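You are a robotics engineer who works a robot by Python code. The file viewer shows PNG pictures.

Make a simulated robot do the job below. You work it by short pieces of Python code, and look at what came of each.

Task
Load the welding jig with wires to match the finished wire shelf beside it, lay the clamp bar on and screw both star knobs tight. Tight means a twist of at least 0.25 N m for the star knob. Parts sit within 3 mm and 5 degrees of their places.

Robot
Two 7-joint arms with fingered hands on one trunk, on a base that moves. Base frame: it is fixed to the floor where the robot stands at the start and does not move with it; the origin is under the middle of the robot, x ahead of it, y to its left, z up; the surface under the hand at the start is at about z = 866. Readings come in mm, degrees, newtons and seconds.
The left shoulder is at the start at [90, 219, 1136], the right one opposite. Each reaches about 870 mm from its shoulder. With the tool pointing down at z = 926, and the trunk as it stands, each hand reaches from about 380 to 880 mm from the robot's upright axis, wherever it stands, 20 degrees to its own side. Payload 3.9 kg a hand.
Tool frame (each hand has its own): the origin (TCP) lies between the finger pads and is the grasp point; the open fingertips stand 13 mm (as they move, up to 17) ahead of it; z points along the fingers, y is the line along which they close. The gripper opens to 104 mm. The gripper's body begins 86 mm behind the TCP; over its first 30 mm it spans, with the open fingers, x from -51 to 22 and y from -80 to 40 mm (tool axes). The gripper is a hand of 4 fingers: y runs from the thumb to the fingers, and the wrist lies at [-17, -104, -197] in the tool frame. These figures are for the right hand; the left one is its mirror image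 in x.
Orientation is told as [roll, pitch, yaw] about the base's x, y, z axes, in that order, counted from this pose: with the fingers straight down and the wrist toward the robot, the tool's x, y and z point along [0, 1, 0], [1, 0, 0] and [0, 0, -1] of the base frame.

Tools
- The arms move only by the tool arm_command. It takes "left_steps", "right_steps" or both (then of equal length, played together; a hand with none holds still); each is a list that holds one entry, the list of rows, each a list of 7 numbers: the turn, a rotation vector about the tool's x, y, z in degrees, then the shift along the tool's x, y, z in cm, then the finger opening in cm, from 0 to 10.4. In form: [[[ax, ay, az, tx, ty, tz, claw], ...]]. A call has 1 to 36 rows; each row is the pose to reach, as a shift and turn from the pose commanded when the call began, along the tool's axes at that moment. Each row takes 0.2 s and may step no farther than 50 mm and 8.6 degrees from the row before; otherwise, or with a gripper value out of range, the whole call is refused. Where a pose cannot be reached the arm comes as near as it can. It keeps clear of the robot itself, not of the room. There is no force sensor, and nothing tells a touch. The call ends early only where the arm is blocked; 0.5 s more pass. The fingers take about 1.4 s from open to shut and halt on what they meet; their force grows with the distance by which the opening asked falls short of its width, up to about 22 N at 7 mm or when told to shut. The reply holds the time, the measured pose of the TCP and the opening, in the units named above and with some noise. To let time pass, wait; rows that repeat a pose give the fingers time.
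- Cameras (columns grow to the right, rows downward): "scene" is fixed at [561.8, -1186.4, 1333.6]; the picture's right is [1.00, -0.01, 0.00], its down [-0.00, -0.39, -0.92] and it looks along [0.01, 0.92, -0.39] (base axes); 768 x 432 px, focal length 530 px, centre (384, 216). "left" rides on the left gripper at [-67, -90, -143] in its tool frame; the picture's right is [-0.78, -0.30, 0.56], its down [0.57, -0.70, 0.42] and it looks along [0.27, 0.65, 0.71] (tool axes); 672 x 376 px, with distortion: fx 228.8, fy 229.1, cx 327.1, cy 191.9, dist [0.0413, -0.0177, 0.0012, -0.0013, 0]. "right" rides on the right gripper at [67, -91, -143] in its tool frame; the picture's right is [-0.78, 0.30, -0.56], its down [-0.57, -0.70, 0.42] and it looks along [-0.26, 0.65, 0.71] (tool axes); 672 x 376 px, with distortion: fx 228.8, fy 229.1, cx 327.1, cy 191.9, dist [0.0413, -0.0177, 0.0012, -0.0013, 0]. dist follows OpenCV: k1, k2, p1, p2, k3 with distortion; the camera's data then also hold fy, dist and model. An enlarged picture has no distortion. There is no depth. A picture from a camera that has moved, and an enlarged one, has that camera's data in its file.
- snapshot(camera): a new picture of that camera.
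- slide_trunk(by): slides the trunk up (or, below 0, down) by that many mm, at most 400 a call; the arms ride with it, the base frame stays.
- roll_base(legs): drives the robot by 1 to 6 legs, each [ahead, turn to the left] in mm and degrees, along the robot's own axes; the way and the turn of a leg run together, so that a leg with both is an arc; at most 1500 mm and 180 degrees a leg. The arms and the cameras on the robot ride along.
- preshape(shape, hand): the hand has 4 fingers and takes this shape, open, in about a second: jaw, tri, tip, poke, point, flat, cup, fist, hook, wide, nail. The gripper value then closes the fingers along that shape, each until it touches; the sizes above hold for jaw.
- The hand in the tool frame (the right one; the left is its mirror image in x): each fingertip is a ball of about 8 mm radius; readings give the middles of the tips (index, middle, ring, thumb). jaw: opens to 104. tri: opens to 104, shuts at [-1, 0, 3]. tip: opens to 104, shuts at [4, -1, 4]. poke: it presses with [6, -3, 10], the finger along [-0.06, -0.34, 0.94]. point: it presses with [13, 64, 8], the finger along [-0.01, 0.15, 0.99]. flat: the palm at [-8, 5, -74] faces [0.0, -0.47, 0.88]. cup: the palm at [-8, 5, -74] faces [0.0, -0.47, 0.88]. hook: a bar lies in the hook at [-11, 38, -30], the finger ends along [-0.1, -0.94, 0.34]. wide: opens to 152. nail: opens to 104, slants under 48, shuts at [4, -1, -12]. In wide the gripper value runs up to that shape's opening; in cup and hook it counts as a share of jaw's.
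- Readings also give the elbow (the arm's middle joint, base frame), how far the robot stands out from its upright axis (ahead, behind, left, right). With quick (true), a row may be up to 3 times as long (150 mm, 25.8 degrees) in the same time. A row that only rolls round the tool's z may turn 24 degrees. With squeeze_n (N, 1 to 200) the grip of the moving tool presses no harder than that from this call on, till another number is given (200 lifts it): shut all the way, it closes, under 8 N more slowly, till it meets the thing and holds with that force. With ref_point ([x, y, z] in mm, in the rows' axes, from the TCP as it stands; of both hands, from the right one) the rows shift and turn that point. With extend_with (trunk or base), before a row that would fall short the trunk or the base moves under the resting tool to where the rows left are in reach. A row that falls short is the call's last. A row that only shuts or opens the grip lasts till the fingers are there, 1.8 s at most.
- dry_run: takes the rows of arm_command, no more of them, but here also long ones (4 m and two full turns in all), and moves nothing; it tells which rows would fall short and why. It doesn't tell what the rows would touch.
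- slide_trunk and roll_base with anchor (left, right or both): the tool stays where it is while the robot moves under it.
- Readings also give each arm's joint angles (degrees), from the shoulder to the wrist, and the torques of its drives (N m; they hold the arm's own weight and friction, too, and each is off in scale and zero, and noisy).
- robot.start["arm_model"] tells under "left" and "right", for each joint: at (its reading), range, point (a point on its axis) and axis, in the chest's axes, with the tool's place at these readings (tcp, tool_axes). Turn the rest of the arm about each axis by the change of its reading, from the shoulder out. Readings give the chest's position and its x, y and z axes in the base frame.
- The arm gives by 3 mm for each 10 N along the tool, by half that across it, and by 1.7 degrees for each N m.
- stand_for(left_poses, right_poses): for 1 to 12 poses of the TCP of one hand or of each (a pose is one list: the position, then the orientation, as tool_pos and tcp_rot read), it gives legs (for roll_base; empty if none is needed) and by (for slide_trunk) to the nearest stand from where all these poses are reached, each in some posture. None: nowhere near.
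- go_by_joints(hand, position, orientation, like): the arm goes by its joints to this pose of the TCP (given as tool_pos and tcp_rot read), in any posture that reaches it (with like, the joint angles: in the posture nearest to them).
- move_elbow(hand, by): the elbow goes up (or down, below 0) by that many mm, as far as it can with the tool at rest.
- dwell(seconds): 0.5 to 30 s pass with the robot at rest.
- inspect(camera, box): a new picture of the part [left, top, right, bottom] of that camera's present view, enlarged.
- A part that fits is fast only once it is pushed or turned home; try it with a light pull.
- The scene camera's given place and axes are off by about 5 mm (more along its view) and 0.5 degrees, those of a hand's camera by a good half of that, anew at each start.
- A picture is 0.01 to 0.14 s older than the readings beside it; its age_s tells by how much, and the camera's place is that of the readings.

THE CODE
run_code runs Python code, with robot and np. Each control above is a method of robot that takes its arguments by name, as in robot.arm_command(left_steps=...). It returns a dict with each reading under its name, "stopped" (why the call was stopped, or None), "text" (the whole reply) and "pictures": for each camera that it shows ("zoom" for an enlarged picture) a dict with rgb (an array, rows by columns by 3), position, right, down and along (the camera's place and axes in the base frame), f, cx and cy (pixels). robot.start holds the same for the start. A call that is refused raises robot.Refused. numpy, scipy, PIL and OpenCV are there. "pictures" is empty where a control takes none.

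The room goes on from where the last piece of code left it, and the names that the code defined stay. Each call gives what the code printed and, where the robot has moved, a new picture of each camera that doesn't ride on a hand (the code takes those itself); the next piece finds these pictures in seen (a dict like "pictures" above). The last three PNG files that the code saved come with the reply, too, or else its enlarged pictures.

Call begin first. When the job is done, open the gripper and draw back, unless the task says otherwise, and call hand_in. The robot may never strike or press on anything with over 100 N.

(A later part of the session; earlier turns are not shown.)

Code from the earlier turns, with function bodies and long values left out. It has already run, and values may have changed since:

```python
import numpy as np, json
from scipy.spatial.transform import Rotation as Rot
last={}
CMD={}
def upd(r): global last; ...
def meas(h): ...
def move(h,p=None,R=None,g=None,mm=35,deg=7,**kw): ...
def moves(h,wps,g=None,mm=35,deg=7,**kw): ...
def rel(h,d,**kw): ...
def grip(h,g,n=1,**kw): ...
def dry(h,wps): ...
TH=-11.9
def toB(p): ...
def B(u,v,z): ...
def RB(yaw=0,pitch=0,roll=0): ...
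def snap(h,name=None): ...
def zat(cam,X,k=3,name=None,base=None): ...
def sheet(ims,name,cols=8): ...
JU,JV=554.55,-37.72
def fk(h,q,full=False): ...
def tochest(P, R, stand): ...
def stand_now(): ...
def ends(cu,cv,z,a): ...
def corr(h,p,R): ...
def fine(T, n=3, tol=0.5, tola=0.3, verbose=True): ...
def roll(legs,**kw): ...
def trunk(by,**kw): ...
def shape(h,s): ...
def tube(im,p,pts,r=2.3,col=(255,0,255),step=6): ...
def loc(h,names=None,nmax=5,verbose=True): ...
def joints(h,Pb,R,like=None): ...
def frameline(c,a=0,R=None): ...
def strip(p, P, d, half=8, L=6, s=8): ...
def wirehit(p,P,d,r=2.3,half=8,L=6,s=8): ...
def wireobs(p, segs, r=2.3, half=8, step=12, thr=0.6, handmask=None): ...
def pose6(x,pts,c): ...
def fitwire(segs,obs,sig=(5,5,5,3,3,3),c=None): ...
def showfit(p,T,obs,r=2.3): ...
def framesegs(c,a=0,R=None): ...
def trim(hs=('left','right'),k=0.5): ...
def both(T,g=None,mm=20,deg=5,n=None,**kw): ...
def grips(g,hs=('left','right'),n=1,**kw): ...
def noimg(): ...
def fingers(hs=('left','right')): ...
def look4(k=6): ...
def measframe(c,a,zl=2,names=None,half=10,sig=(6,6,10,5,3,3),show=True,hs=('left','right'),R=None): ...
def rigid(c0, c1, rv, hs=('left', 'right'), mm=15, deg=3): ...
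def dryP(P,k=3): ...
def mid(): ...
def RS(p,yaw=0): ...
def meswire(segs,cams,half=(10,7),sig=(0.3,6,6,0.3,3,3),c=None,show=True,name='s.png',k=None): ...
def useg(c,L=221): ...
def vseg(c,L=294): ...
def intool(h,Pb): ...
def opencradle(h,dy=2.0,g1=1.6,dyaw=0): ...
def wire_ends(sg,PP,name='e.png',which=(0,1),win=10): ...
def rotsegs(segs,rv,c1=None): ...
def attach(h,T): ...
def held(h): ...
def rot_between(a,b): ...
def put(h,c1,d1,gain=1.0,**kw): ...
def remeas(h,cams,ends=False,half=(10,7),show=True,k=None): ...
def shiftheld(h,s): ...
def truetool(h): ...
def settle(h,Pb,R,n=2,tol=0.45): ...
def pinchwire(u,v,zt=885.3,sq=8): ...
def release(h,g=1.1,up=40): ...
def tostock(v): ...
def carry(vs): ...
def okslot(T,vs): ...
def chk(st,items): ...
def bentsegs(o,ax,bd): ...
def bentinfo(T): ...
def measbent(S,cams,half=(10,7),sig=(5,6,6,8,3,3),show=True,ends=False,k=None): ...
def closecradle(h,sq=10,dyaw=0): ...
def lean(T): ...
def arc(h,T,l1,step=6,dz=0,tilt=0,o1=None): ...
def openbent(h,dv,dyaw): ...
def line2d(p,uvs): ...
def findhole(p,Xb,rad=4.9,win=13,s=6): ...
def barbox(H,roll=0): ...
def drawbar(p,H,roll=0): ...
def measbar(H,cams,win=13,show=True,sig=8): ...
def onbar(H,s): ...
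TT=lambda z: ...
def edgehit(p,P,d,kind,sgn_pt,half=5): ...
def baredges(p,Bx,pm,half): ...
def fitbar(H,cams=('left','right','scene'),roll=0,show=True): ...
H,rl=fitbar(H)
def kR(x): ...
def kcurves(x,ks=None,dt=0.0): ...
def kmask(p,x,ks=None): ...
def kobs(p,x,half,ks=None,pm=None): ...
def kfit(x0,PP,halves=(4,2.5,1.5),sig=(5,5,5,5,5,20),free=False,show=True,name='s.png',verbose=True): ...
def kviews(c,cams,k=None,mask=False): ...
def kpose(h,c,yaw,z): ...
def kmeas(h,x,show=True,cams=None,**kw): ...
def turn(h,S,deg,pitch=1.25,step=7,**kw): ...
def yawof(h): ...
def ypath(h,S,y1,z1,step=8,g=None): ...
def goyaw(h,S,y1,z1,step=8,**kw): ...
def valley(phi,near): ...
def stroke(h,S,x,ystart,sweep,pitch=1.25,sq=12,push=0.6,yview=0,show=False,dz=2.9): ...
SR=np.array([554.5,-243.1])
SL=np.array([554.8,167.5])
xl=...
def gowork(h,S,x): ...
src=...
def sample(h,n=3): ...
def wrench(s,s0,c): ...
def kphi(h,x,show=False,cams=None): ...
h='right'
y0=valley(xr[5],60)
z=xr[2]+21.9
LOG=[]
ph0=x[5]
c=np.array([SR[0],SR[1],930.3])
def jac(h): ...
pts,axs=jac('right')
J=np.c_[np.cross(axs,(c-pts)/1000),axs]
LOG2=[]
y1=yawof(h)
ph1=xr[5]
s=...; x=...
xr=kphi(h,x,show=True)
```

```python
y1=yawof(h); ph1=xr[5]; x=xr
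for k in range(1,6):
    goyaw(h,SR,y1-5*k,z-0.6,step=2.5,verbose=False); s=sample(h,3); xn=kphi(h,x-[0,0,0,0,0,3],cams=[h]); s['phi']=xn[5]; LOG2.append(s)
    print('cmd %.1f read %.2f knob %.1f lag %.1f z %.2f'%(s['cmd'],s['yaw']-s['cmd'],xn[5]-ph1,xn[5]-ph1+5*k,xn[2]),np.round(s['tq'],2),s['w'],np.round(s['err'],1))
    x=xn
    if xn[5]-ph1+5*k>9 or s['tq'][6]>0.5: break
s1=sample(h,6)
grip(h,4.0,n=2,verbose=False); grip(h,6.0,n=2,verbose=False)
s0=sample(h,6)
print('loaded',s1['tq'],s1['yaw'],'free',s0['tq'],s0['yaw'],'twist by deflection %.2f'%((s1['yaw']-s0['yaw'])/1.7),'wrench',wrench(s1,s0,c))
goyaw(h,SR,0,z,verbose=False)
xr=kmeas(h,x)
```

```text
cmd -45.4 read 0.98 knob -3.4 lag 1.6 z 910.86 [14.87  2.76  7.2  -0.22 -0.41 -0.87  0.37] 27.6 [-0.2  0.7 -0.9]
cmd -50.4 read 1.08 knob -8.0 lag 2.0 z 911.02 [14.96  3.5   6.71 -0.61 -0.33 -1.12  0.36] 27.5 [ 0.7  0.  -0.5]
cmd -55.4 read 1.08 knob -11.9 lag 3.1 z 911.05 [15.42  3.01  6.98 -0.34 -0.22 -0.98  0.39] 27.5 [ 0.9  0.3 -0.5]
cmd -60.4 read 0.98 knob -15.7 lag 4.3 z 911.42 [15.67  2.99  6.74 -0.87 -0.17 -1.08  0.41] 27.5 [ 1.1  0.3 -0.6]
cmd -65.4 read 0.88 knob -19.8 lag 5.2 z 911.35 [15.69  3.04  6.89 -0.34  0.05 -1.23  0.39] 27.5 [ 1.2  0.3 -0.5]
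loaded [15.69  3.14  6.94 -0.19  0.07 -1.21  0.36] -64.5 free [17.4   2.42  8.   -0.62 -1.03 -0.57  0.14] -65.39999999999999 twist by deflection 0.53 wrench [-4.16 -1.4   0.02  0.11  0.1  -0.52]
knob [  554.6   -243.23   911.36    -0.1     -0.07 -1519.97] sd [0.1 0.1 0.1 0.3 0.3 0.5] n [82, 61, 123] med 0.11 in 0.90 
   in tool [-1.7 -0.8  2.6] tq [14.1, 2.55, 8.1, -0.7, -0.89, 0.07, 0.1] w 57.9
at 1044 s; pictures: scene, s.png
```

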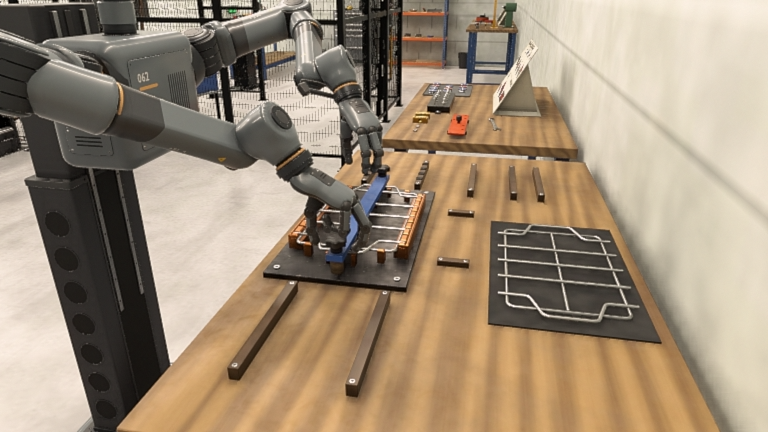

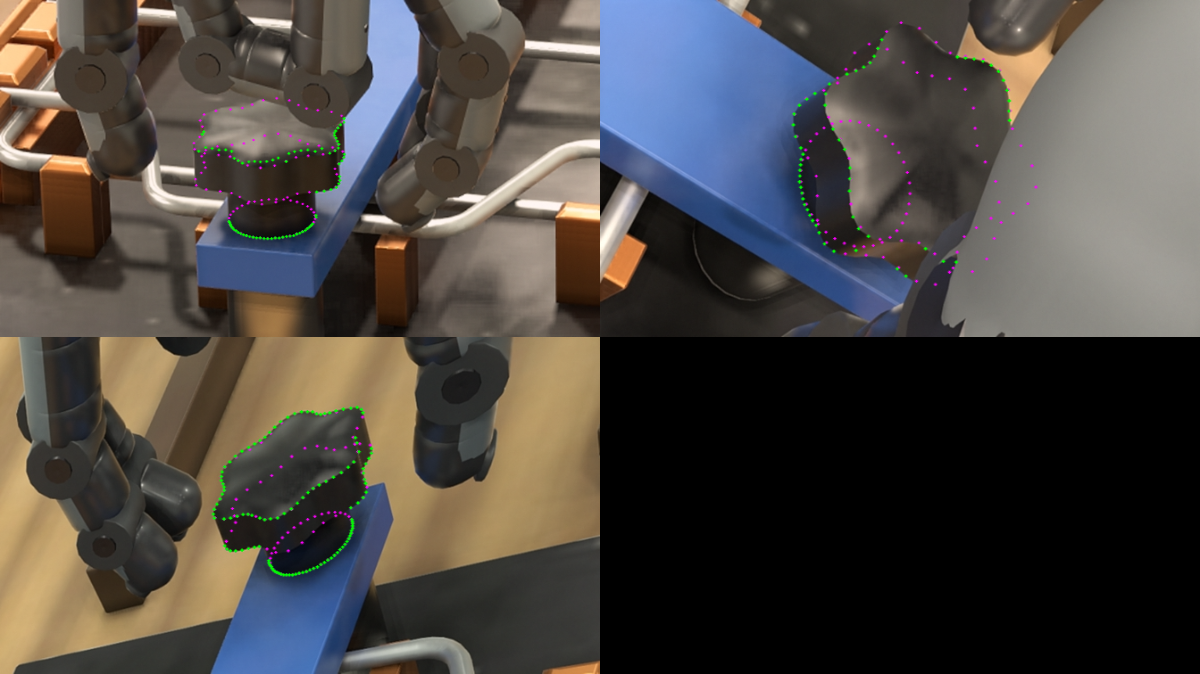

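```python
xl=gowork('left',SL,xl)
xl=stroke('left',SL,xl,40,110,show=False)
h='left'; cl=np.array([SL[0],SL[1],930.3]); y0=valley(xl[5],45); z=xl[2]+21.9
goyaw(h,SL,y0,z,verbose=False); grip(h,4.4,n=1,verbose=False); grip(h,0.0,n=4,squeeze_n=200,verbose=False)
LOG=[]; x=kphi(h,xl); print('y0',y0,'after close',x[2],x[5]-xl[5]); ph0=x[5]
for k in range(1,11):
    goyaw(h,SL,y0-8*k,z-0.6,step=4,verbose=False); s=sample(h,3); xn=kphi(h,x-[0,0,0,0,0,7]); s['phi']=xn[5]; LOG.append(s)
    print('cmd %.1f read %.2f knob %.1f lag %.1f z %.2f'%(s['cmd'],s['yaw']-s['cmd'],xn[5]-ph0,xn[5]-ph0+8*k,xn[2]),np.round(s['tq'],2),s['w'],np.round(s['err'],1))
    x=xn
    if xn[5]-ph0+8*k>12: break
xl=kphi(h,x,show=True); fingers([h])
```

```text
knob [  554.8    167.53   911.76     0.01    -0.01 -1257.83] sd [0.1 0.1 0.1 0.2 0.2 0.4] n [100, 81, 99] med 0.09 in 0.89 
   in tool [ 0.3 -0.   1.8] tq [8.88, 4.44, 7.85, -0.24, -0.81, 0.09, 0.07] w 59.2
stroke 32 -> -77.8 (read -77.6) w 30.1 29.8 err [ 5.2 -0.3 -0.2]
knob [  554.74   167.44   911.42     0.03     0.11 -1375.84] sd [0.1 0.1 0.1 0.3 0.2 0.4] n [101, 83, 101] med 0.10 in 0.88 
   in tool [ 0.1 -1.1  1.1] tq [9.25, 4.5, 7.76, -0.29, -0.74, 0.14, -0.02] w 58.3
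y0 34.163371752649255 after close 911.4688527019946 0.012192273715527335
cmd 26.2 read 0.27 knob -7.4 lag 0.6 z 911.42 [10.14  3.7   8.12  0.67 -0.83  0.32  0.08] 26.3 [ 0.3  1.1 -1.1]
cmd 18.2 read -0.13 knob -16.2 lag -0.2 z 911.50 [ 9.23  1.89  7.76  1.75 -0.6   0.7   0.12] 25.9 [ 0.1  1.  -1.2]
cmd 10.2 read 0.14 knob -22.6 lag 1.4 z 911.44 [ 9.28  2.31  7.92  1.99 -0.55  0.65  0.07] 25.3 [ 0.8  1.6 -1.2]
cmd 2.2 read 0.34 knob -30.7 lag 1.3 z 911.34 [ 9.01  2.65  7.67  2.12 -0.5   0.7   0.07] 25.3 [ 1.   2.4 -1.4]
cmd -5.8 read 0.44 knob -38.7 lag 1.3 z 911.29 [ 8.47  1.97  7.17  2.52 -0.32  0.69  0.03] 25.5 [ 1.5  2.4 -1.4]
cmd -13.8 read 0.50 knob -46.4 lag 1.6 z 911.25 [ 8.44  2.49  7.28  2.5  -0.31  0.81  0.08] 25.1 [ 2.3  2.1 -0.9]
cmd -21.8 read 0.24 knob -53.9 lag 2.1 z 911.22 [ 8.03  1.47  6.73  2.93 -0.11  0.8   0.08] 25.0 [ 2.6  2.3 -0.9]
cmd -29.8 read 0.54 knob -62.1 lag 1.9 z 911.23 [ 7.99  0.88  6.7   3.13 -0.03  0.74  0.08] 25.0 [ 3.1  1.9 -1. ]
cmd -37.8 read 0.50 knob -69.7 lag 2.3 z 910.98 [ 8.08  1.79  6.53  2.26 -0.04  0.24  0.03] 25.0 [ 2.6  2.5 -0.7]
cmd -45.8 read 0.44 knob -77.4 lag 2.6 z 911.02 [ 8.08  1.08  6.22  2.45  0.12 -0.17  0.05] 25.0 [ 3.   2.3 -0.7]
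left 25.0 [[-9.0, 22.3, 3.8], [10.2, 18.5, 4.0], [29.3, -4.1, -63.9], [-0.3, -25.5, 3.0]]
at 1091 s; pictures: scene, s.png
```

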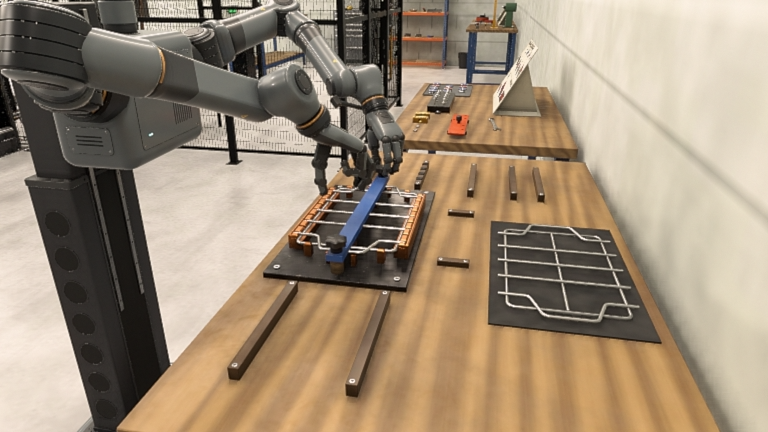

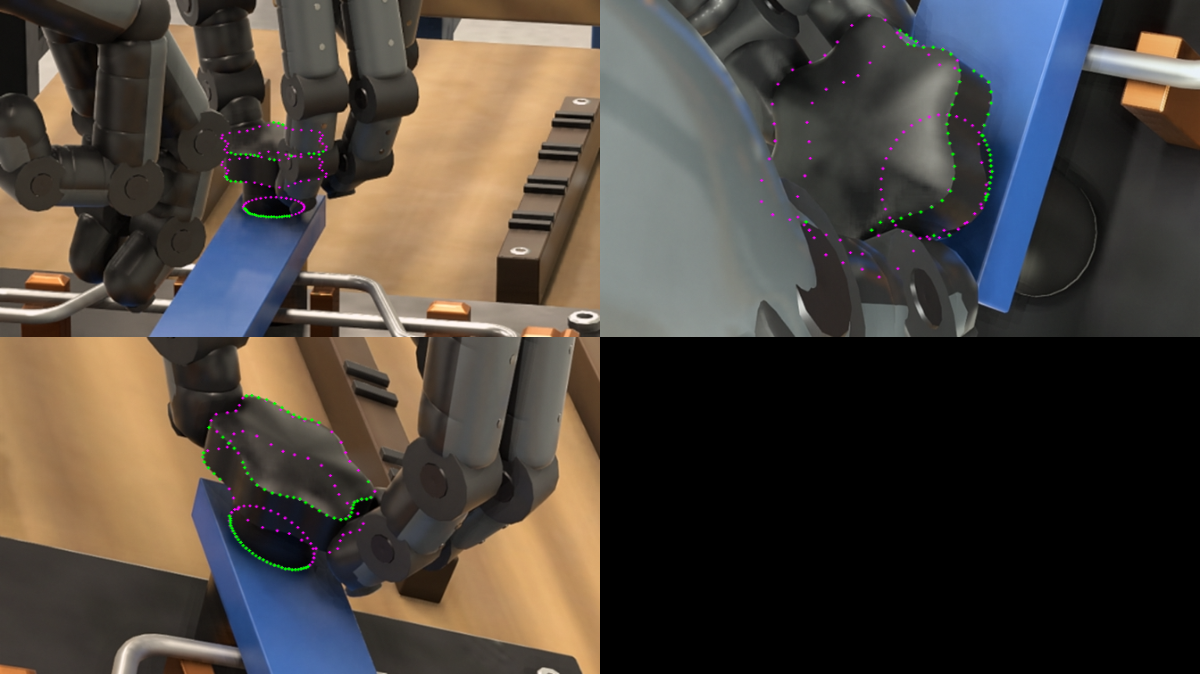

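```python
p0,R0_=CMD[h]; e=meas(h)[0]-p0; CMD[h]=(p0,R0_); move(h,p0+np.array([e[0],e[1],0])*0.8,None,verbose=False)
y1=yawof(h); ph1=xl[5]; x=xl
for k in range(1,5):
    turn(h,SL,-6,pitch=0,step=3,verbose=False); s=sample(h,3); xn=kphi(h,x-[0,0,0,0,0,5],cams=[h,'right'])
    print('cmd %.1f read %.2f knob %.1f lag %.1f z %.2f'%(s['cmd'],s['yaw']-s['cmd'],xn[5]-ph1,xn[5]-ph1+6*k,xn[2]),np.round(s['tq'],2),s['w'],np.round(s['err'],1))
    x=xn
    if xn[5]-ph1+6*k>9: break
s1=sample(h,6)
grip(h,4.0,n=2,verbose=False); grip(h,6.0,n=2,verbose=False)
s0=sample(h,6)
print('loaded',s1['tq'],s1['yaw'],'free',s0['tq'],s0['yaw'],'twist by deflection %.2f'%((s1['yaw']-s0['yaw'])/1.7),'wrench',wrench(s1,s0,cl))
goyaw(h,SL,0,z,verbose=False)
xl=kmeas(h,x)
```

```text
cmd -51.8 read 0.20 knob -4.1 lag 1.9 z 911.21 [ 9.53  3.84  7.57 -0.26 -0.32 -0.   -0.05] 25.8 [ 2.7  1.  -1.1]
cmd -57.8 read 0.27 knob -11.2 lag 0.8 z 911.14 [ 9.39  4.75  7.39  0.32 -0.11 -0.38 -0.06] 25.7 [ 2.2 -0.3 -1.6]
cmd -63.8 read 0.54 knob -16.4 lag 1.6 z 911.13 [ 9.96  5.18  7.74 -0.26 -0.18 -0.32 -0.08] 25.5 [ 2.4 -0.4 -1.5]
cmd -69.8 read 0.84 knob -21.7 lag 2.3 z 911.31 [ 9.78  6.25  7.28 -0.19 -0.11 -0.91 -0.07] 25.4 [ 2.7  1.1 -0.5]
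loaded [ 9.76  6.65  7.28 -0.05 -0.11 -0.91 -0.07] -69.0 free [10.64  5.68  8.67 -1.23 -0.26  0.42  0.03] -69.60000000000001 twist by deflection 0.35 wrench [-6.79  2.84  1.62  0.17 -0.3  -0.03]
knob [  554.81   167.39   911.33     0.1      0.06 -1474.23] sd [0.1 0.1 0.1 0.2 0.2 0.4] n [97, 77, 117] med 0.10 in 0.93 
   in tool [-0.1 -1.1  1.2] tq [9.06, 4.05, 7.94, 0.01, -0.74, -0.02, 0.03] w 58.7
at 1112 s; pictures: scene, s.png
```

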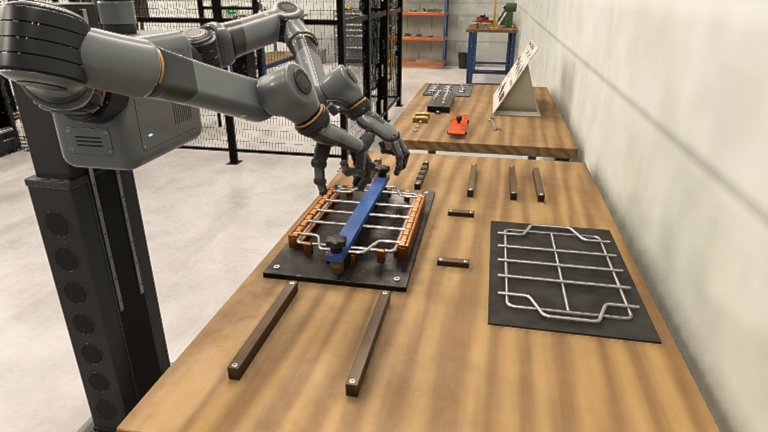

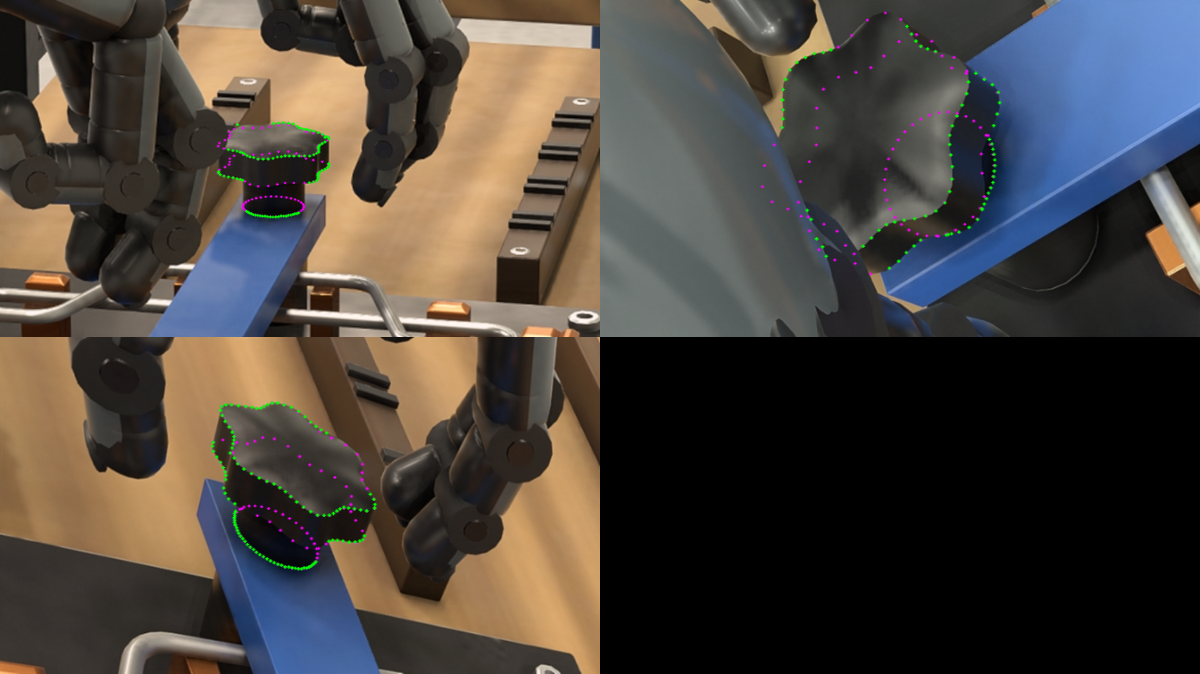

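```python
def tighten(h,S,x,ystart,dx=0,nmax=8,step=5,goal=15,lagmax=14):
    y0=valley(x[5],ystart); z=x[2]+21.9; c=np.array([S[0],S[1],x[2]+19])
    goyaw(h,S,y0+4,z,verbose=False); p,R=kpose(h,S,y0,z); move(h,p-R@np.array([dx,0,0]),R,verbose=False)
    sf=sample(h,4); print('y0 %.1f free'%y0,np.round(sf['tq'],2),'%.2f'%(sf['yaw']-sf['cmd']),np.round(sf['err'],1))
    grip(h,4.4,n=1,verbose=False); grip(h,0.0,n=4,squeeze_n=200,verbose=False); ph0=x[5]
    for k in range(1,nmax+1):
        turn(h,S,-step,pitch=0,step=2.5,verbose=False); s=sample(h,3); x=kphi(h,x-[0,0,0,0,0,2]); lag=x[5]-ph0+step*k
        print('cmd %.1f read %.2f knob %.1f lag %.1f z %.2f'%(s['cmd'],s['yaw']-s['cmd'],x[5]-ph0,lag,x[2]),np.round(s['tq'],2),s['w'],np.round(s['err'],1))
        if lag>lagmax or ph0-x[5]>goal: break
    s1=sample(h,8); grip(h,4.0,n=2,verbose=False); grip(h,6.0,n=2,verbose=False); s0=sample(h,8)
    print('loaded',s1['tq'],'free',s0['tq'],'twist by deflection %.2f'%((s1['yaw']-s0['yaw'])/1.7),'wrench',wrench(s1,s0,c))
    goyaw(h,S,0,z,verbose=False); return kmeas(h,x),s1,s0
xl,s1,s0=tighten('left',SL,xl,30,dx=1.2)
```

```text
y0 55.8 free [11.03  5.2   7.8  -0.44 -0.84 -0.51  0.03] -0.02 [-0.1 -0.1 -2.1]
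cmd 50.8 read 0.26 knob -0.6 lag 4.4 z 911.22 [11.09  3.21  8.35  0.14 -0.9   0.02 -0.06] 26.5 [-0.4  1.9 -2. ]
cmd 45.8 read 0.83 knob -4.1 lag 5.9 z 911.20 [10.51  2.39  7.75  1.   -0.68  0.05 -0.22] 25.6 [-0.4  1.9 -1.9]
cmd 40.8 read 0.63 knob -8.7 lag 6.3 z 911.23 [10.03  3.3   7.21  1.12 -0.58 -0.09 -0.28] 25.6 [-0.2  2.  -1.9]
cmd 35.8 read 0.63 knob -13.1 lag 6.9 z 911.25 [ 9.68  3.61  7.13  1.15 -0.58 -0.03 -0.28] 24.7 [-0.2  3.1 -1.8]
cmd 30.8 read 0.83 knob -17.3 lag 7.7 z 911.26 [ 9.56  3.03  7.21  1.41 -0.56  0.18 -0.29] 24.4 [-0.1  3.3 -1.8]
loaded [ 9.56  2.77  7.18  1.51 -0.56  0.17 -0.29] free [10.14  4.76  7.71 -0.18 -0.84 -0.31  0.03] twist by deflection 0.35 wrench [-1.42 -3.32 -1.87  0.41  0.04 -0.14]
knob [  554.73   167.42   911.29     0.21     0.2  -1490.95] sd [0.1 0.1 0.1 0.2 0.2 0.4] n [100, 80, 105] med 0.09 in 0.92 
   in tool [-0.5  0.9  1.2] tq [9.16, 5.24, 8.11, 0.1, -0.69, 0.09, 0.08] w 58.6
at 1143 s; pictures: scene, s.png
```

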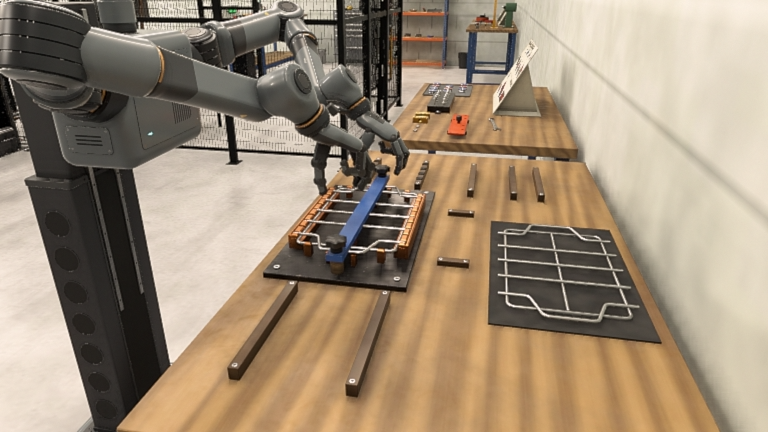

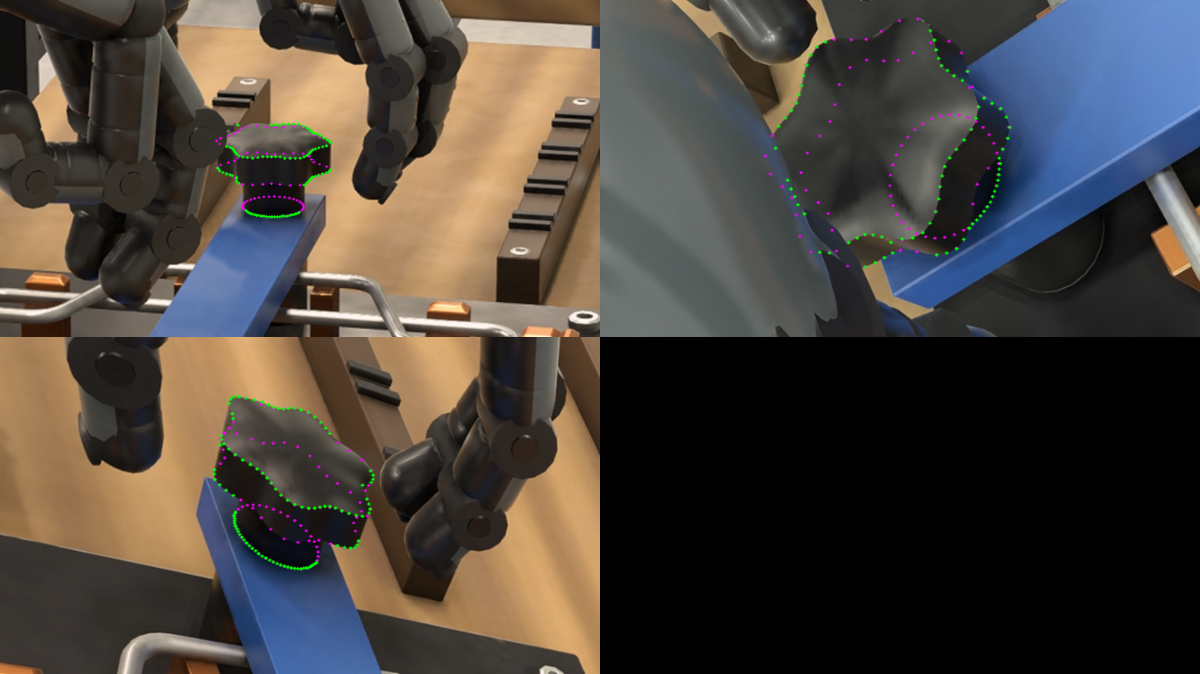

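```python
rel('left',[0,0,50],mm=12,verbose=False)
print(dry('left',[(B(540,430,1000),RB(-30))])); move('left',B(540,430,1000),RB(-30),mm=25)
p,R=kpose('right',SL,45,985); print(dry('right',[(p,R),kpose('right',SL,80,933),kpose('right',SL,10,933)]))
move('right',p,R,mm=25)
p,R=kpose('right',SL,45,950); move('right',p,R,mm=10)
xl=kmeas('right',xl)
```

```text
every row is in reach
left fingertips at the last pose, as now bent (base frame): [[638.0, 278.0, 994.0], [652.0, 293.0, 994.0], [631.0, 338.0, 1052.0], [587.0, 337.0, 995.0]]
left pos [615.6 309.9 999. ] uv [538.47 430.18 999.  ] rpy [-0.2, -0.1, -41.9] w 58.6 err [-1.46  0.49 -1.  ] 0.2 deg q [88.3, 109.5, -97.1, 103.2, 124.0, -45.1, -31.1]
every row is in reach
right fingertips at the last pose, as now bent (base frame): [[616.0, 58.0, 928.0], [615.0, 37.0, 928.0], [571.0, 20.0, 986.0], [540.0, 51.0, 929.0]]
right pos [578.5  50.5 983.9] uv [555.65 168.7  983.9 ] rpy [0.2, -0.1, 32.9] w 57.9 err [ 0.41 -0.16 -1.1 ] 0.3 deg q [100.1, 24.8, -91.0, 93.0, 69.5, -47.3, 56.9]
right pos [580.4  50.6 947.9] uv [557.49 169.19 947.9 ] rpy [0.1, -0.2, 33.2] w 57.9 err [ 2.31 -0.06 -2.1 ] 0.2 deg q [97.5, 23.0, -93.9, 91.9, 65.0, -44.7, 59.5]
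knob [  554.77   167.58   911.18     0.12     0.11 -1491.24] sd [0.1 0.1 0.1 0.3 0.3 0.4] n [98, 55, 95] med 0.11 in 0.88 
   in tool [ 0.7 -3.1 17.7] tq [19.02, 3.73, 8.92, -2.54, -1.01, 0.28, 0.17] w 57.9
at 1152 s; pictures: scene, s.png
```

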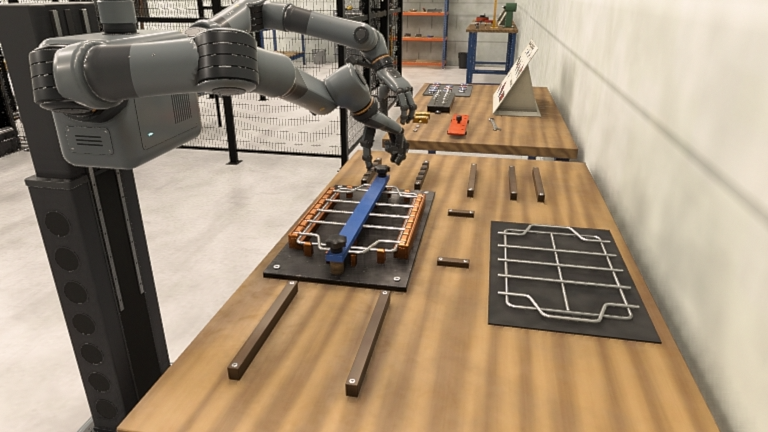

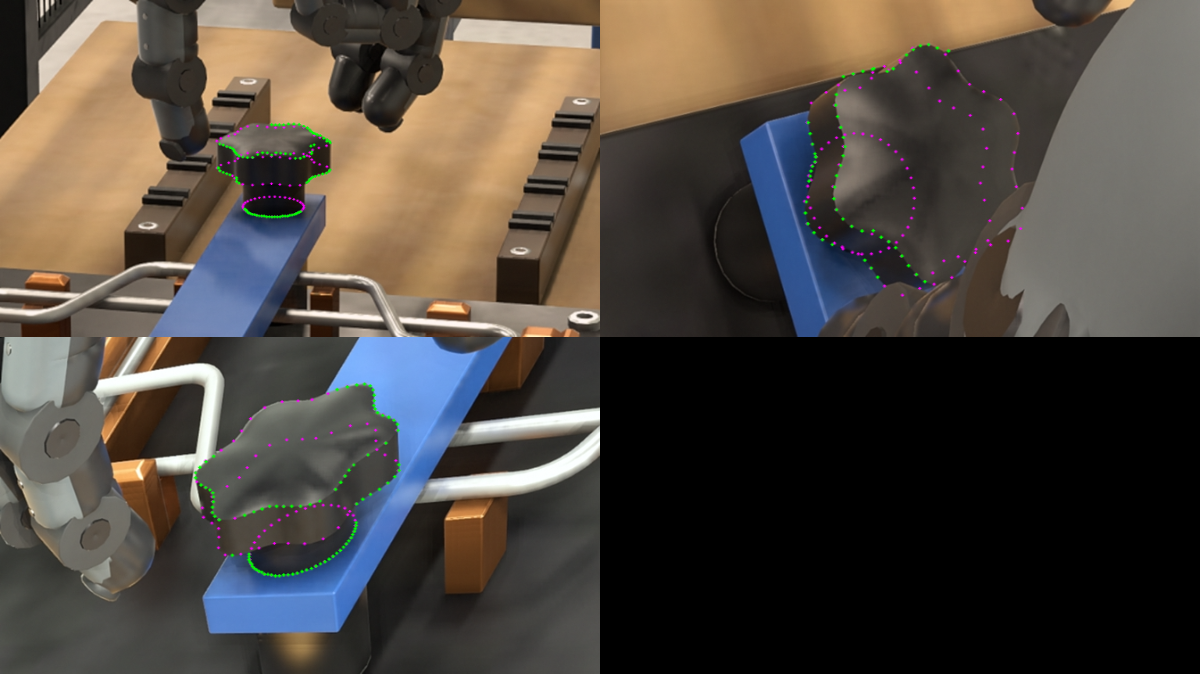

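```python
def sample(h,n=3):
    T=[];Y=[]
    for i in range(n):
        upd(robot.dwell(seconds=0.5)); T.append(last[h+'_joint torques']); Y.append(toB(np.degrees(Rot.from_matrix(meas(h)[1]@CMD[h][1].T).as_rotvec())))
    pts,axs=jac(h); Y=np.mean(Y,0)
    return dict(tq=np.mean(T,0),sd=np.std(T,0),yaw=Y[2]+yawof(h),rv=Y,cmd=yawof(h),pts=pts,axs=axs,q=np.array(last[h+'_joint angles']),w=last[h+'_gripper_width'],tips=np.array(last[h+'_fingertips']),err=toB(meas(h)[0]-CMD[h][0]))
def tighten(h,S,x,ystart,dx=0,nmax=8,step=4,goal=15,lagmax=16,yview=0,tmax=0.5):
    y0=valley(x[5],ystart); z=x[2]+22.4; c=np.array([S[0],S[1],x[2]+19])
    goyaw(h,S,y0+4,z,verbose=False); p,R=kpose(h,S,y0,z); move(h,p-R@np.array([dx,0,0]),R,verbose=False)
    sf=sample(h,4); print('y0 %.1f free'%y0,np.round(sf['tq'],2),sf['rv'],np.round(sf['err'],1))
    grip(h,4.4,n=1,verbose=False); grip(h,0.0,n=4,squeeze_n=200,verbose=False); ph0=x[5]
    for k in range(1,nmax+1):
        turn(h,S,-step,pitch=0,step=2.0,verbose=False); s=sample(h,3); x=kphi(h,x-[0,0,0,0,0,1]); lag=x[5]-ph0+step*k
        print('cmd %.1f'%s['cmd'],s['rv'],'knob %.1f lag %.1f'%(x[5]-ph0,lag),'dj7 %.2f'%(s['tq'][6]-sf['tq'][6]),np.round(s['tq'],2),s['w'],np.round(s['err'],1))
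        if lag>lagmax or ph0-x[5]>goal or abs(s['tq'][6]-sf['tq'][6])>tmax: break
    s1=sample(h,8); grip(h,4.0,n=2,verbose=False); grip(h,6.0,n=2,verbose=False); s0=sample(h,8)
    print('loaded',s1['tq'],'free',s0['tq'],'moments by deflection',(s1['rv']-s0['rv'])/1.7,'wrench',wrench(s1,s0,c))
    goyaw(h,S,yview,z,verbose=False); return kmeas(h,x),s1,s0
xl,s1,s0=tighten('right',SL,xl,45,yview=45,goal=16)
```

```text
y0 38.8 free [19.32  3.63  9.23 -1.59 -0.9   0.2   0.12] [ 0.14 -0.02  0.14] [ 1.5 -0.2 -1.7]
cmd 34.8 [-0.04  0.05  0.2 ] knob -0.1 lag 3.9 dj7 0.01 [19.09  5.62  8.29 -2.64 -0.99 -0.34  0.13] 26.3 [ 0.1  0.9 -1.5]
cmd 30.8 [ 0.11 -0.05  0.67] knob -1.5 lag 6.5 dj7 0.17 [19.03  5.9   8.24 -2.56 -0.8  -0.59  0.29] 26.1 [ 0.3  1.  -1.3]
cmd 26.8 [ 0.13 -0.04  0.94] knob -4.9 lag 7.1 dj7 0.22 [18.38  5.54  7.94 -2.29 -0.65 -0.69  0.34] 26.1 [-0.4  1.  -2.8]
cmd 22.8 [0.   0.   0.74] knob -9.3 lag 6.7 dj7 0.19 [18.25  5.64  7.79 -1.73 -0.54 -1.    0.31] 26.1 [-0.3  0.7 -2.6]
cmd 18.8 [ 0.22 -0.03  0.74] knob -11.9 lag 8.1 dj7 0.23 [18.55  6.3   7.99 -2.8  -0.85 -1.12  0.35] 25.7 [-0.3  1.3 -2.6]
cmd 14.8 [0.29 0.08 1.14] knob -13.7 lag 10.3 dj7 0.16 [17.86  6.14  7.31 -2.24 -0.48 -1.35  0.28] 25.7 [-0.4  1.7 -2.7]
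cmd 10.8 [ 0.14 -0.18  1.04] knob -17.0 lag 11.0 dj7 0.18 [18.29  6.08  7.68 -2.12 -0.58 -1.25  0.3 ] 25.8 [-0.3  1.7 -2.6]
loaded [18.21  6.06  7.69 -2.23 -0.59 -1.22  0.33] free [18.57  3.97  8.66 -1.67 -1.06 -0.11  0.13] moments by deflection [ 0.07 -0.05  0.53] wrench [-1.24 -5.17  1.37  0.12  0.06 -0.39]
knob [  554.81   167.54   911.13     0.09     0.09 -1507.8 ] sd [0.1 0.1 0.1 0.3 0.2 0.5] n [89, 67, 85] med 0.10 in 0.93 
   in tool [-1.  -0.3  2. ] tq [19.95, 3.79, 9.46, -1.75, -0.88, 0.32, 0.11] w 58.4
at 1187 s; pictures: scene, s.png
```

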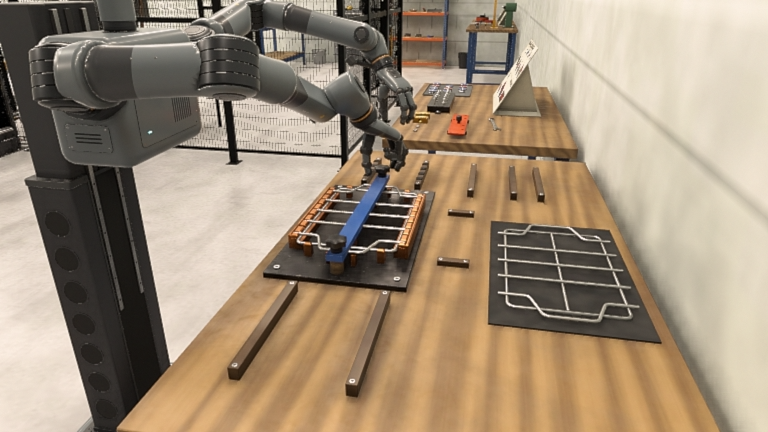

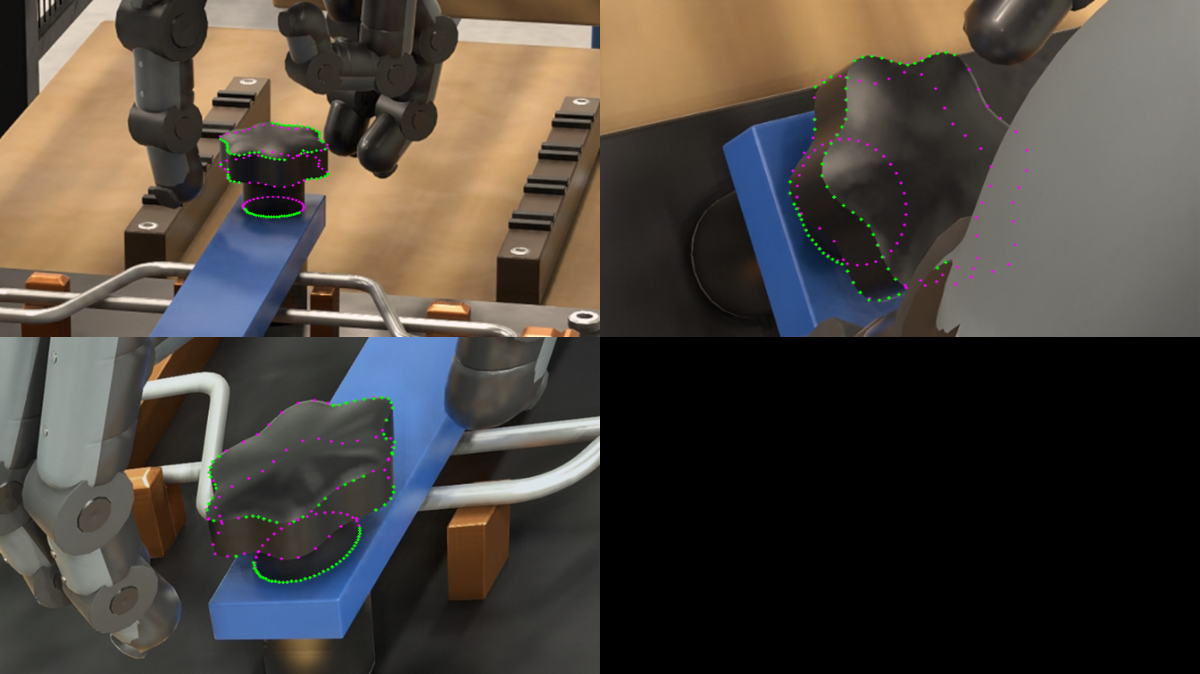

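```python
rel('right',[0,0,52],mm=12,verbose=False)
p,R=kpose('right',SR,0,985); move('right',p,R,mm=25,verbose=False)
moves('left',[(B(JU-15,230,1010),RB(-35)),(B(JU-25,35,990),RB(-42))],mm=25,verbose=False)
p,R=kpose('right',SR,0,934); move('right',p,R,mm=9)
xr=kmeas('right',xr,show=False)
xr,s1,s0=tighten('right',SR,xr,15,goal=10)
```

```text
right pos [ 491.7 -353.4  932. ] uv [ 554.01 -244.41  932.  ] rpy [0.0, 0.1, -11.8] w 58.5 err [-2.05 -1.52 -2.  ] 0.1 deg q [84.7, 85.6, -102.3, 131.1, 43.2, -51.9, 84.8]
knob [  554.52  -243.21   911.36    -0.07     0.01 -1519.99] sd [0.1 0.1 0.1 0.2 0.3 0.4] n [79, 62, 125] med 0.10 in 0.91 
   in tool [1.2 0.5 1.6] tq [14.14, 2.4, 8.03, -0.27, -1.02, -0.02, 0.19] w 58.5
y0 10.0 free [14.37  2.1   8.07 -0.51 -0.84  0.15  0.11] [ 0.04 -0.2   0.19] [-0.8 -0.6 -1.6]
cmd 6.0 [ 0.21 -0.04  0.33] knob 0.3 lag 4.3 dj7 0.04 [13.97  3.68  7.7  -1.56 -0.87 -0.49  0.15] 26.4 [-0.2 -0.  -0.8]
cmd 2.0 [0.03 0.1  0.76] knob -0.1 lag 7.9 dj7 0.15 [14.51  3.98  7.82 -1.85 -0.74 -0.68  0.25] 25.6 [ 0.   0.2 -0.7]
cmd -2.0 [ 0.2  -0.11  0.89] knob -0.8 lag 11.2 dj7 0.28 [13.98  3.97  7.37 -1.49 -0.67 -0.91  0.38] 26.3 [-0.3  0.6 -0.9]
cmd -6.0 [-0.11 -0.12  1.16] knob -0.9 lag 15.1 dj7 0.36 [14.08  4.15  7.34 -2.19 -0.72 -1.11  0.47] 27.0 [ 0.9  0.5 -0.9]
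cmd -10.0 [0.11 0.08 1.19] knob -3.6 lag 16.4 dj7 0.32 [14.29  5.18  7.27 -1.96 -0.76 -1.46  0.43] 26.9 [ 1.   0.6 -0.8]
loaded [14.46  5.32  7.17 -2.11 -0.75 -1.53  0.42] free [14.63  2.07  8.03 -0.43 -0.99 -0.12  0.13] moments by deflection [0.06 0.03 0.66] wrench [-2.9  -5.91  2.48  0.23 -0.21 -0.45]
knob [  554.56  -243.13   911.33    -0.1     -0.08 -1523.32] sd [0.1 0.1 0.1 0.3 0.3 0.4] n [80, 66, 126] med 0.10 in 0.91 
   in tool [ 0.4 -1.1  2. ] tq [14.29, 1.88, 8.47, -0.54, -0.9, 0.03, 0.12] w 59.7
at 1227 s; pictures: scene, s.png
```

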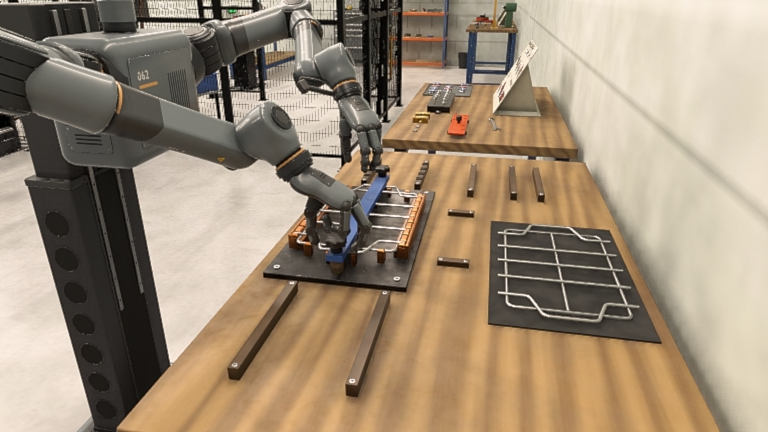

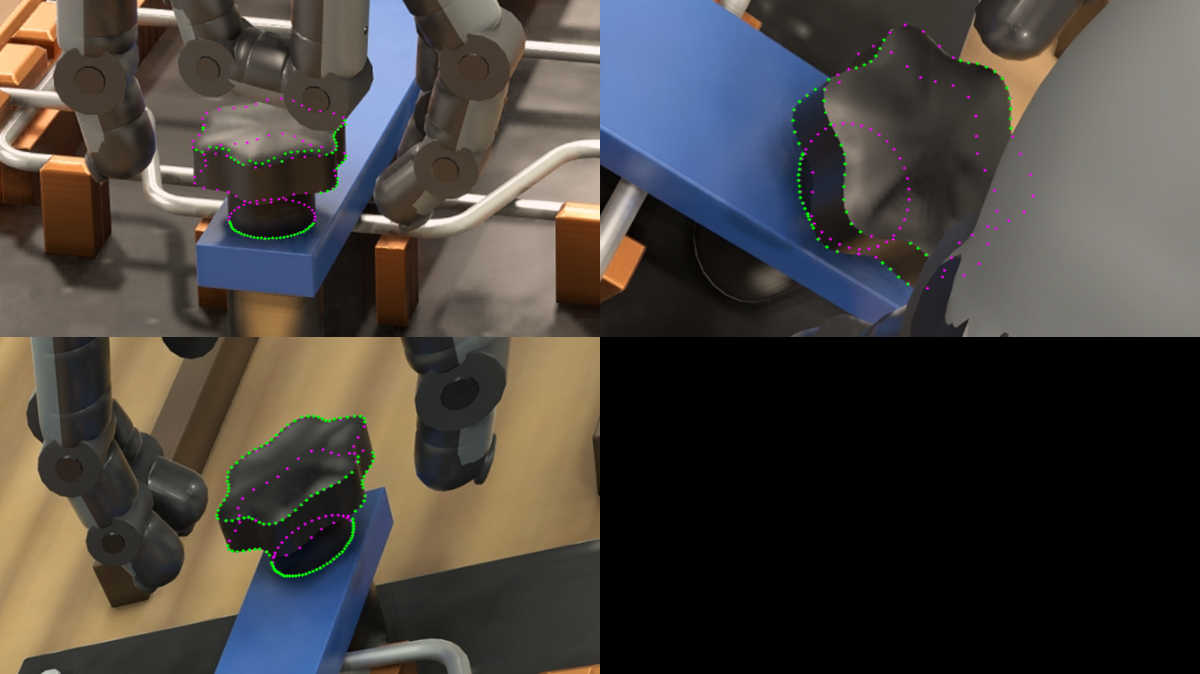

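```python
rel('right',[0,0,52],mm=12,verbose=False)
moves('left',[(B(JU-15,230,1010),RB(-35)),(B(540,430,1000),RB(-30))],mm=25,verbose=False)
p,R=kpose('right',SL,45,985); move('right',p,R,mm=25,verbose=False)
p,R=kpose('right',SL,45,934); move('right',p,R,mm=9)
xl=kmeas('right',xl,show=False)
xl,s1,s0=tighten('right',SL,xl,65,yview=45,goal=22,nmax=9,lagmax=15)
```

```text
right pos [577.1  50.2 932.3] uv [554.35 168.12 932.3 ] rpy [0.1, 0.0, 33.1] w 59.7 err [-0.99 -0.46 -1.7 ] 0.1 deg q [95.9, 22.4, -95.0, 91.6, 62.6, -43.9, 60.8]
knob [  554.82   167.44   911.16    -0.02     0.08 -1507.94] sd [0.1 0.1 0.1 0.3 0.3 0.5] n [91, 67, 88] med 0.10 in 0.91 
   in tool [-0.8 -0.1  2.1] tq [19.04, 3.32, 8.97, -1.62, -0.98, 0.26, 0.17] w 59.7
y0 82.1 free [20.09  3.35  9.26 -0.76 -0.54  0.52  0.13] [ 0.13  0.18 -0.31] [ 0.2 -2.  -2. ]
cmd 78.1 [0.11 0.04 0.24] knob 0.3 lag 4.3 dj7 -0.04 [21.48  4.81 10.24 -2.83 -1.17  1.    0.09] 26.1 [-1.   0.3 -1.8]
cmd 74.1 [0.15 0.17 0.61] knob -0.3 lag 7.7 dj7 0.16 [21.39  5.79  9.84 -3.18 -1.04  0.67  0.29] 25.4 [-1.3  0.2 -1.8]
cmd 70.1 [0.29 0.22 0.94] knob -2.5 lag 9.5 dj7 0.29 [20.92  6.23  9.52 -3.51 -0.96  0.45  0.42] 25.3 [-1.5  0.5 -1.8]
cmd 66.1 [0.3  0.2  1.14] knob -5.6 lag 10.4 dj7 0.31 [21.45  7.04  9.65 -3.91 -1.08  0.45  0.44] 25.3 [-1.8 -1.3 -0.9]
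cmd 62.1 [0.23 0.22 0.84] knob -8.9 lag 11.1 dj7 0.31 [21.05  6.91  9.59 -4.06 -1.07  0.21  0.44] 25.3 [-1.7 -1.1 -0.9]
cmd 58.1 [ 0.09 -0.05  0.94] knob -12.0 lag 12.0 dj7 0.34 [20.62  7.57  9.19 -4.41 -1.04 -0.09  0.47] 25.3 [-1.8 -0.9 -0.9]
cmd 54.1 [0.2  0.11 1.04] knob -14.1 lag 13.9 dj7 0.36 [20.65  7.77  9.16 -4.56 -1.08 -0.34  0.49] 25.4 [-0.6 -0.3 -1. ]
cmd 50.1 [ 0.08 -0.06  1.04] knob -16.7 lag 15.3 dj7 0.33 [20.62  7.63  9.03 -4.29 -1.07 -0.46  0.46] 25.3 [-0.5 -0.2 -0.9]
loaded [20.55  7.67  9.13 -4.32 -1.07 -0.43  0.45] free [19.37  3.78  8.93 -1.97 -0.84  0.3   0.13] moments by deflection [ 0.17 -0.07  0.65] wrench [ 1.9  -4.55  3.6   0.31 -0.04 -0.47]
knob [  554.84   167.56   911.15     0.16     0.05 -1523.61] sd [0.1 0.1 0.1 0.3 0.3 0.4] n [86, 62, 96] med 0.10 in 0.85 
   in tool [0.4 0.6 2.4] tq [18.9, 3.77, 9.2, -2.05, -0.83, 0.23, 0.15] w 58.9
at 1275 s; pictures: scene, s.png
```

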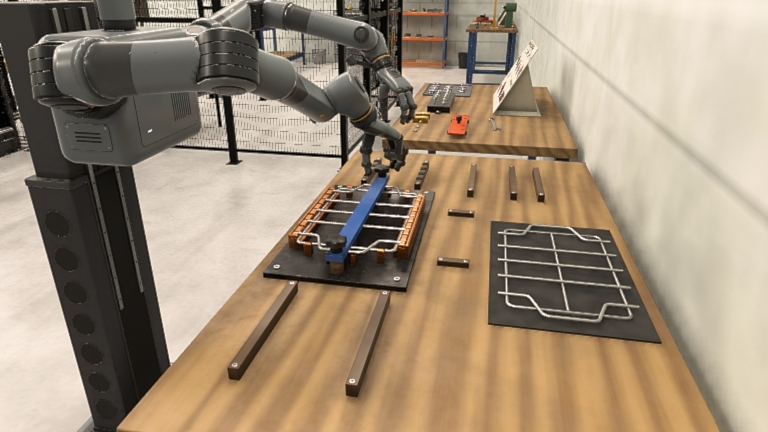

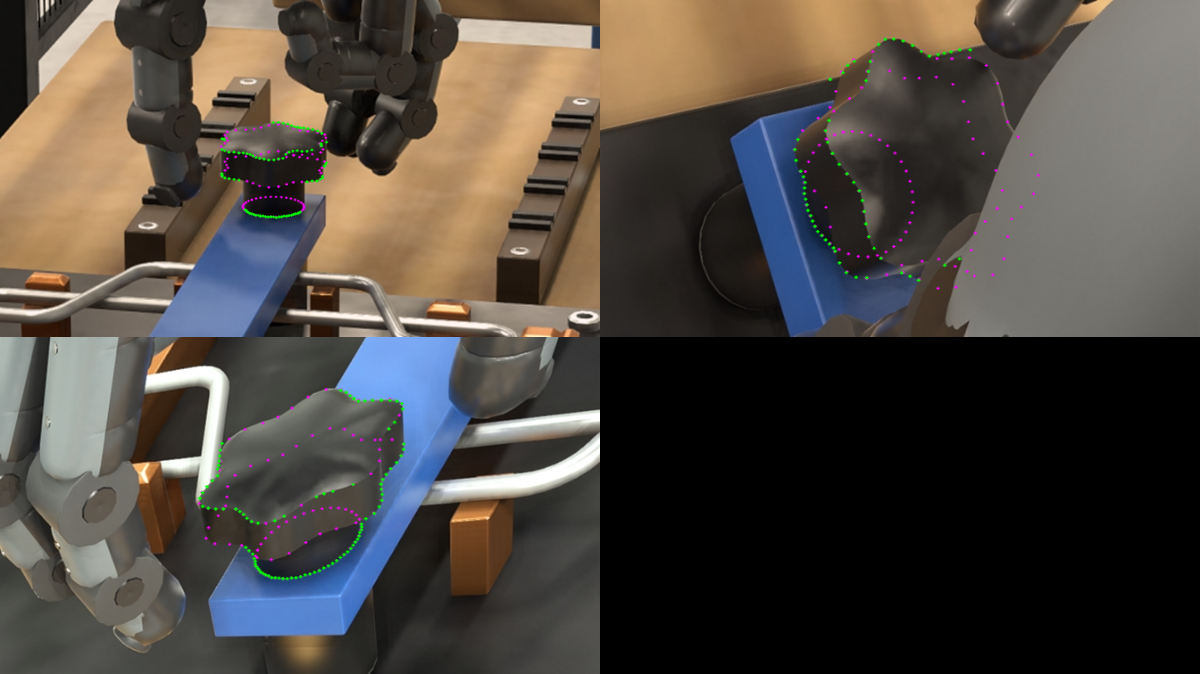

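```python
rel('right',[0,0,70],mm=12,verbose=False)
move('right',B(JU-20,-260,1030),RB(10),mm=25,verbose=False)
move('left',B(JU-20,185,1030),RB(-10),mm=25)
for dv in (-60,0,60):
    segs=[((JU-108,JV+dv,896.5),(JU-26,JV+dv,896.5)),((JU+26,JV+dv,896.5),(JU+108,JV+dv,896.5))]
    c_,rv,T,PP=meswire(segs,['left','right','scene'],half=(6,5),show=False)
    wire_ends(((JU-110,JV+dv,896.5),(JU+110,JV+dv,896.5)),PP,name='n.png')
for sg in (-1,1):
    S=bentsegs((JU,JV+sg*120,896.5),(1,0,0),(0,sg*np.cos(np.radians(9)),-np.sin(np.radians(9))))
    T,PP=measbent(S,['left','right','scene'],half=(6,5),show=False)
H,rl=fitbar(H,show=False)
for c_ in ('left','right'): 
    pass
a=zat('scene',B(JU,JV-40,890),3.6,'j.png'); b=zat('scene',B(935,-140,865),3.4,'sh.png')
sheet([snap('left')['rgb'],snap('right')['rgb']],'s.png',2)
```

```text
left pos [ 560.7   71.6 1028.7] uv [ 533.89  185.68 1028.7 ] rpy [0.3, 0.0, -21.8] w 58.6 err [-0.51  0.8  -1.3 ] 0.3 deg q [84.1, 98.1, -85.1, 137.2, 66.0, -52.7, 59.6]
wire centre [554.55 -97.87 896.56] rot(u,v,z) [-0.   -0.04 -0.21] n [14, 18, 17] med 0.11 in 0.98
end shifts along axis [('left', 1, np.float64(0.4)), ('right', 0, np.float64(-3.1)), ('right', 1, np.float64(0.4)), ('scene', 0, np.float64(-2.1)), ('scene', 1, np.float64(1.4))]
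wire centre [554.55 -37.47 896.5 ] rot(u,v,z) [-0.   -0.04 -0.04] n [17, 16, 16] med 0.03 in 0.98
end shifts along axis [('left', 1, np.float64(0.5)), ('right', 1, np.float64(0.1)), ('scene', 0, np.float64(-5.5)), ('scene', 1, np.float64(-2.8))]
wire centre [554.55  22.59 896.53] rot(u,v,z) [ 0.   -0.04 -0.02] n [18, 11, 15] med 0.12 in 1.00
end shifts along axis [('left', 0, np.float64(-3.0)), ('left', 1, np.float64(0.3)), ('right', 1, np.float64(-0.2)), ('scene', 0, np.float64(-2.3)), ('scene', 1, np.float64(-2.8))]
wire centre [ 554.11 -212.34  891.59] rot(u,v,z) [-3.07  0.23  0.02] n [5, 19, 13] med 0.23 in 0.73
ends [ 444.12 -157.65  897.71] [ 664.12 -157.61  896.84] flat [ 554.11 -212.34  891.59] lean -174.1 yaw 0.0 tilt -0.2
wire centre [555.63 137.85 895.25] rot(u,v,z) [ 7.5   0.07 -0.14] n [18, 6, 7] med 0.16 in 0.87
ends [445.5   83.13 896.84] [665.5   82.61 896.54] flat [555.63 137.85 895.25] lean -1.5 yaw -0.1 tilt -0.1
holes [ 554.6  -242.9   911.17] [555.41 167.1  911.2 ] roll(v) -0.6 n [50, 0, 49, 0, 45, 38] med 0.17 in 0.77
at 1284 s; pictures: scene, j.png, sh.png, s.png
```

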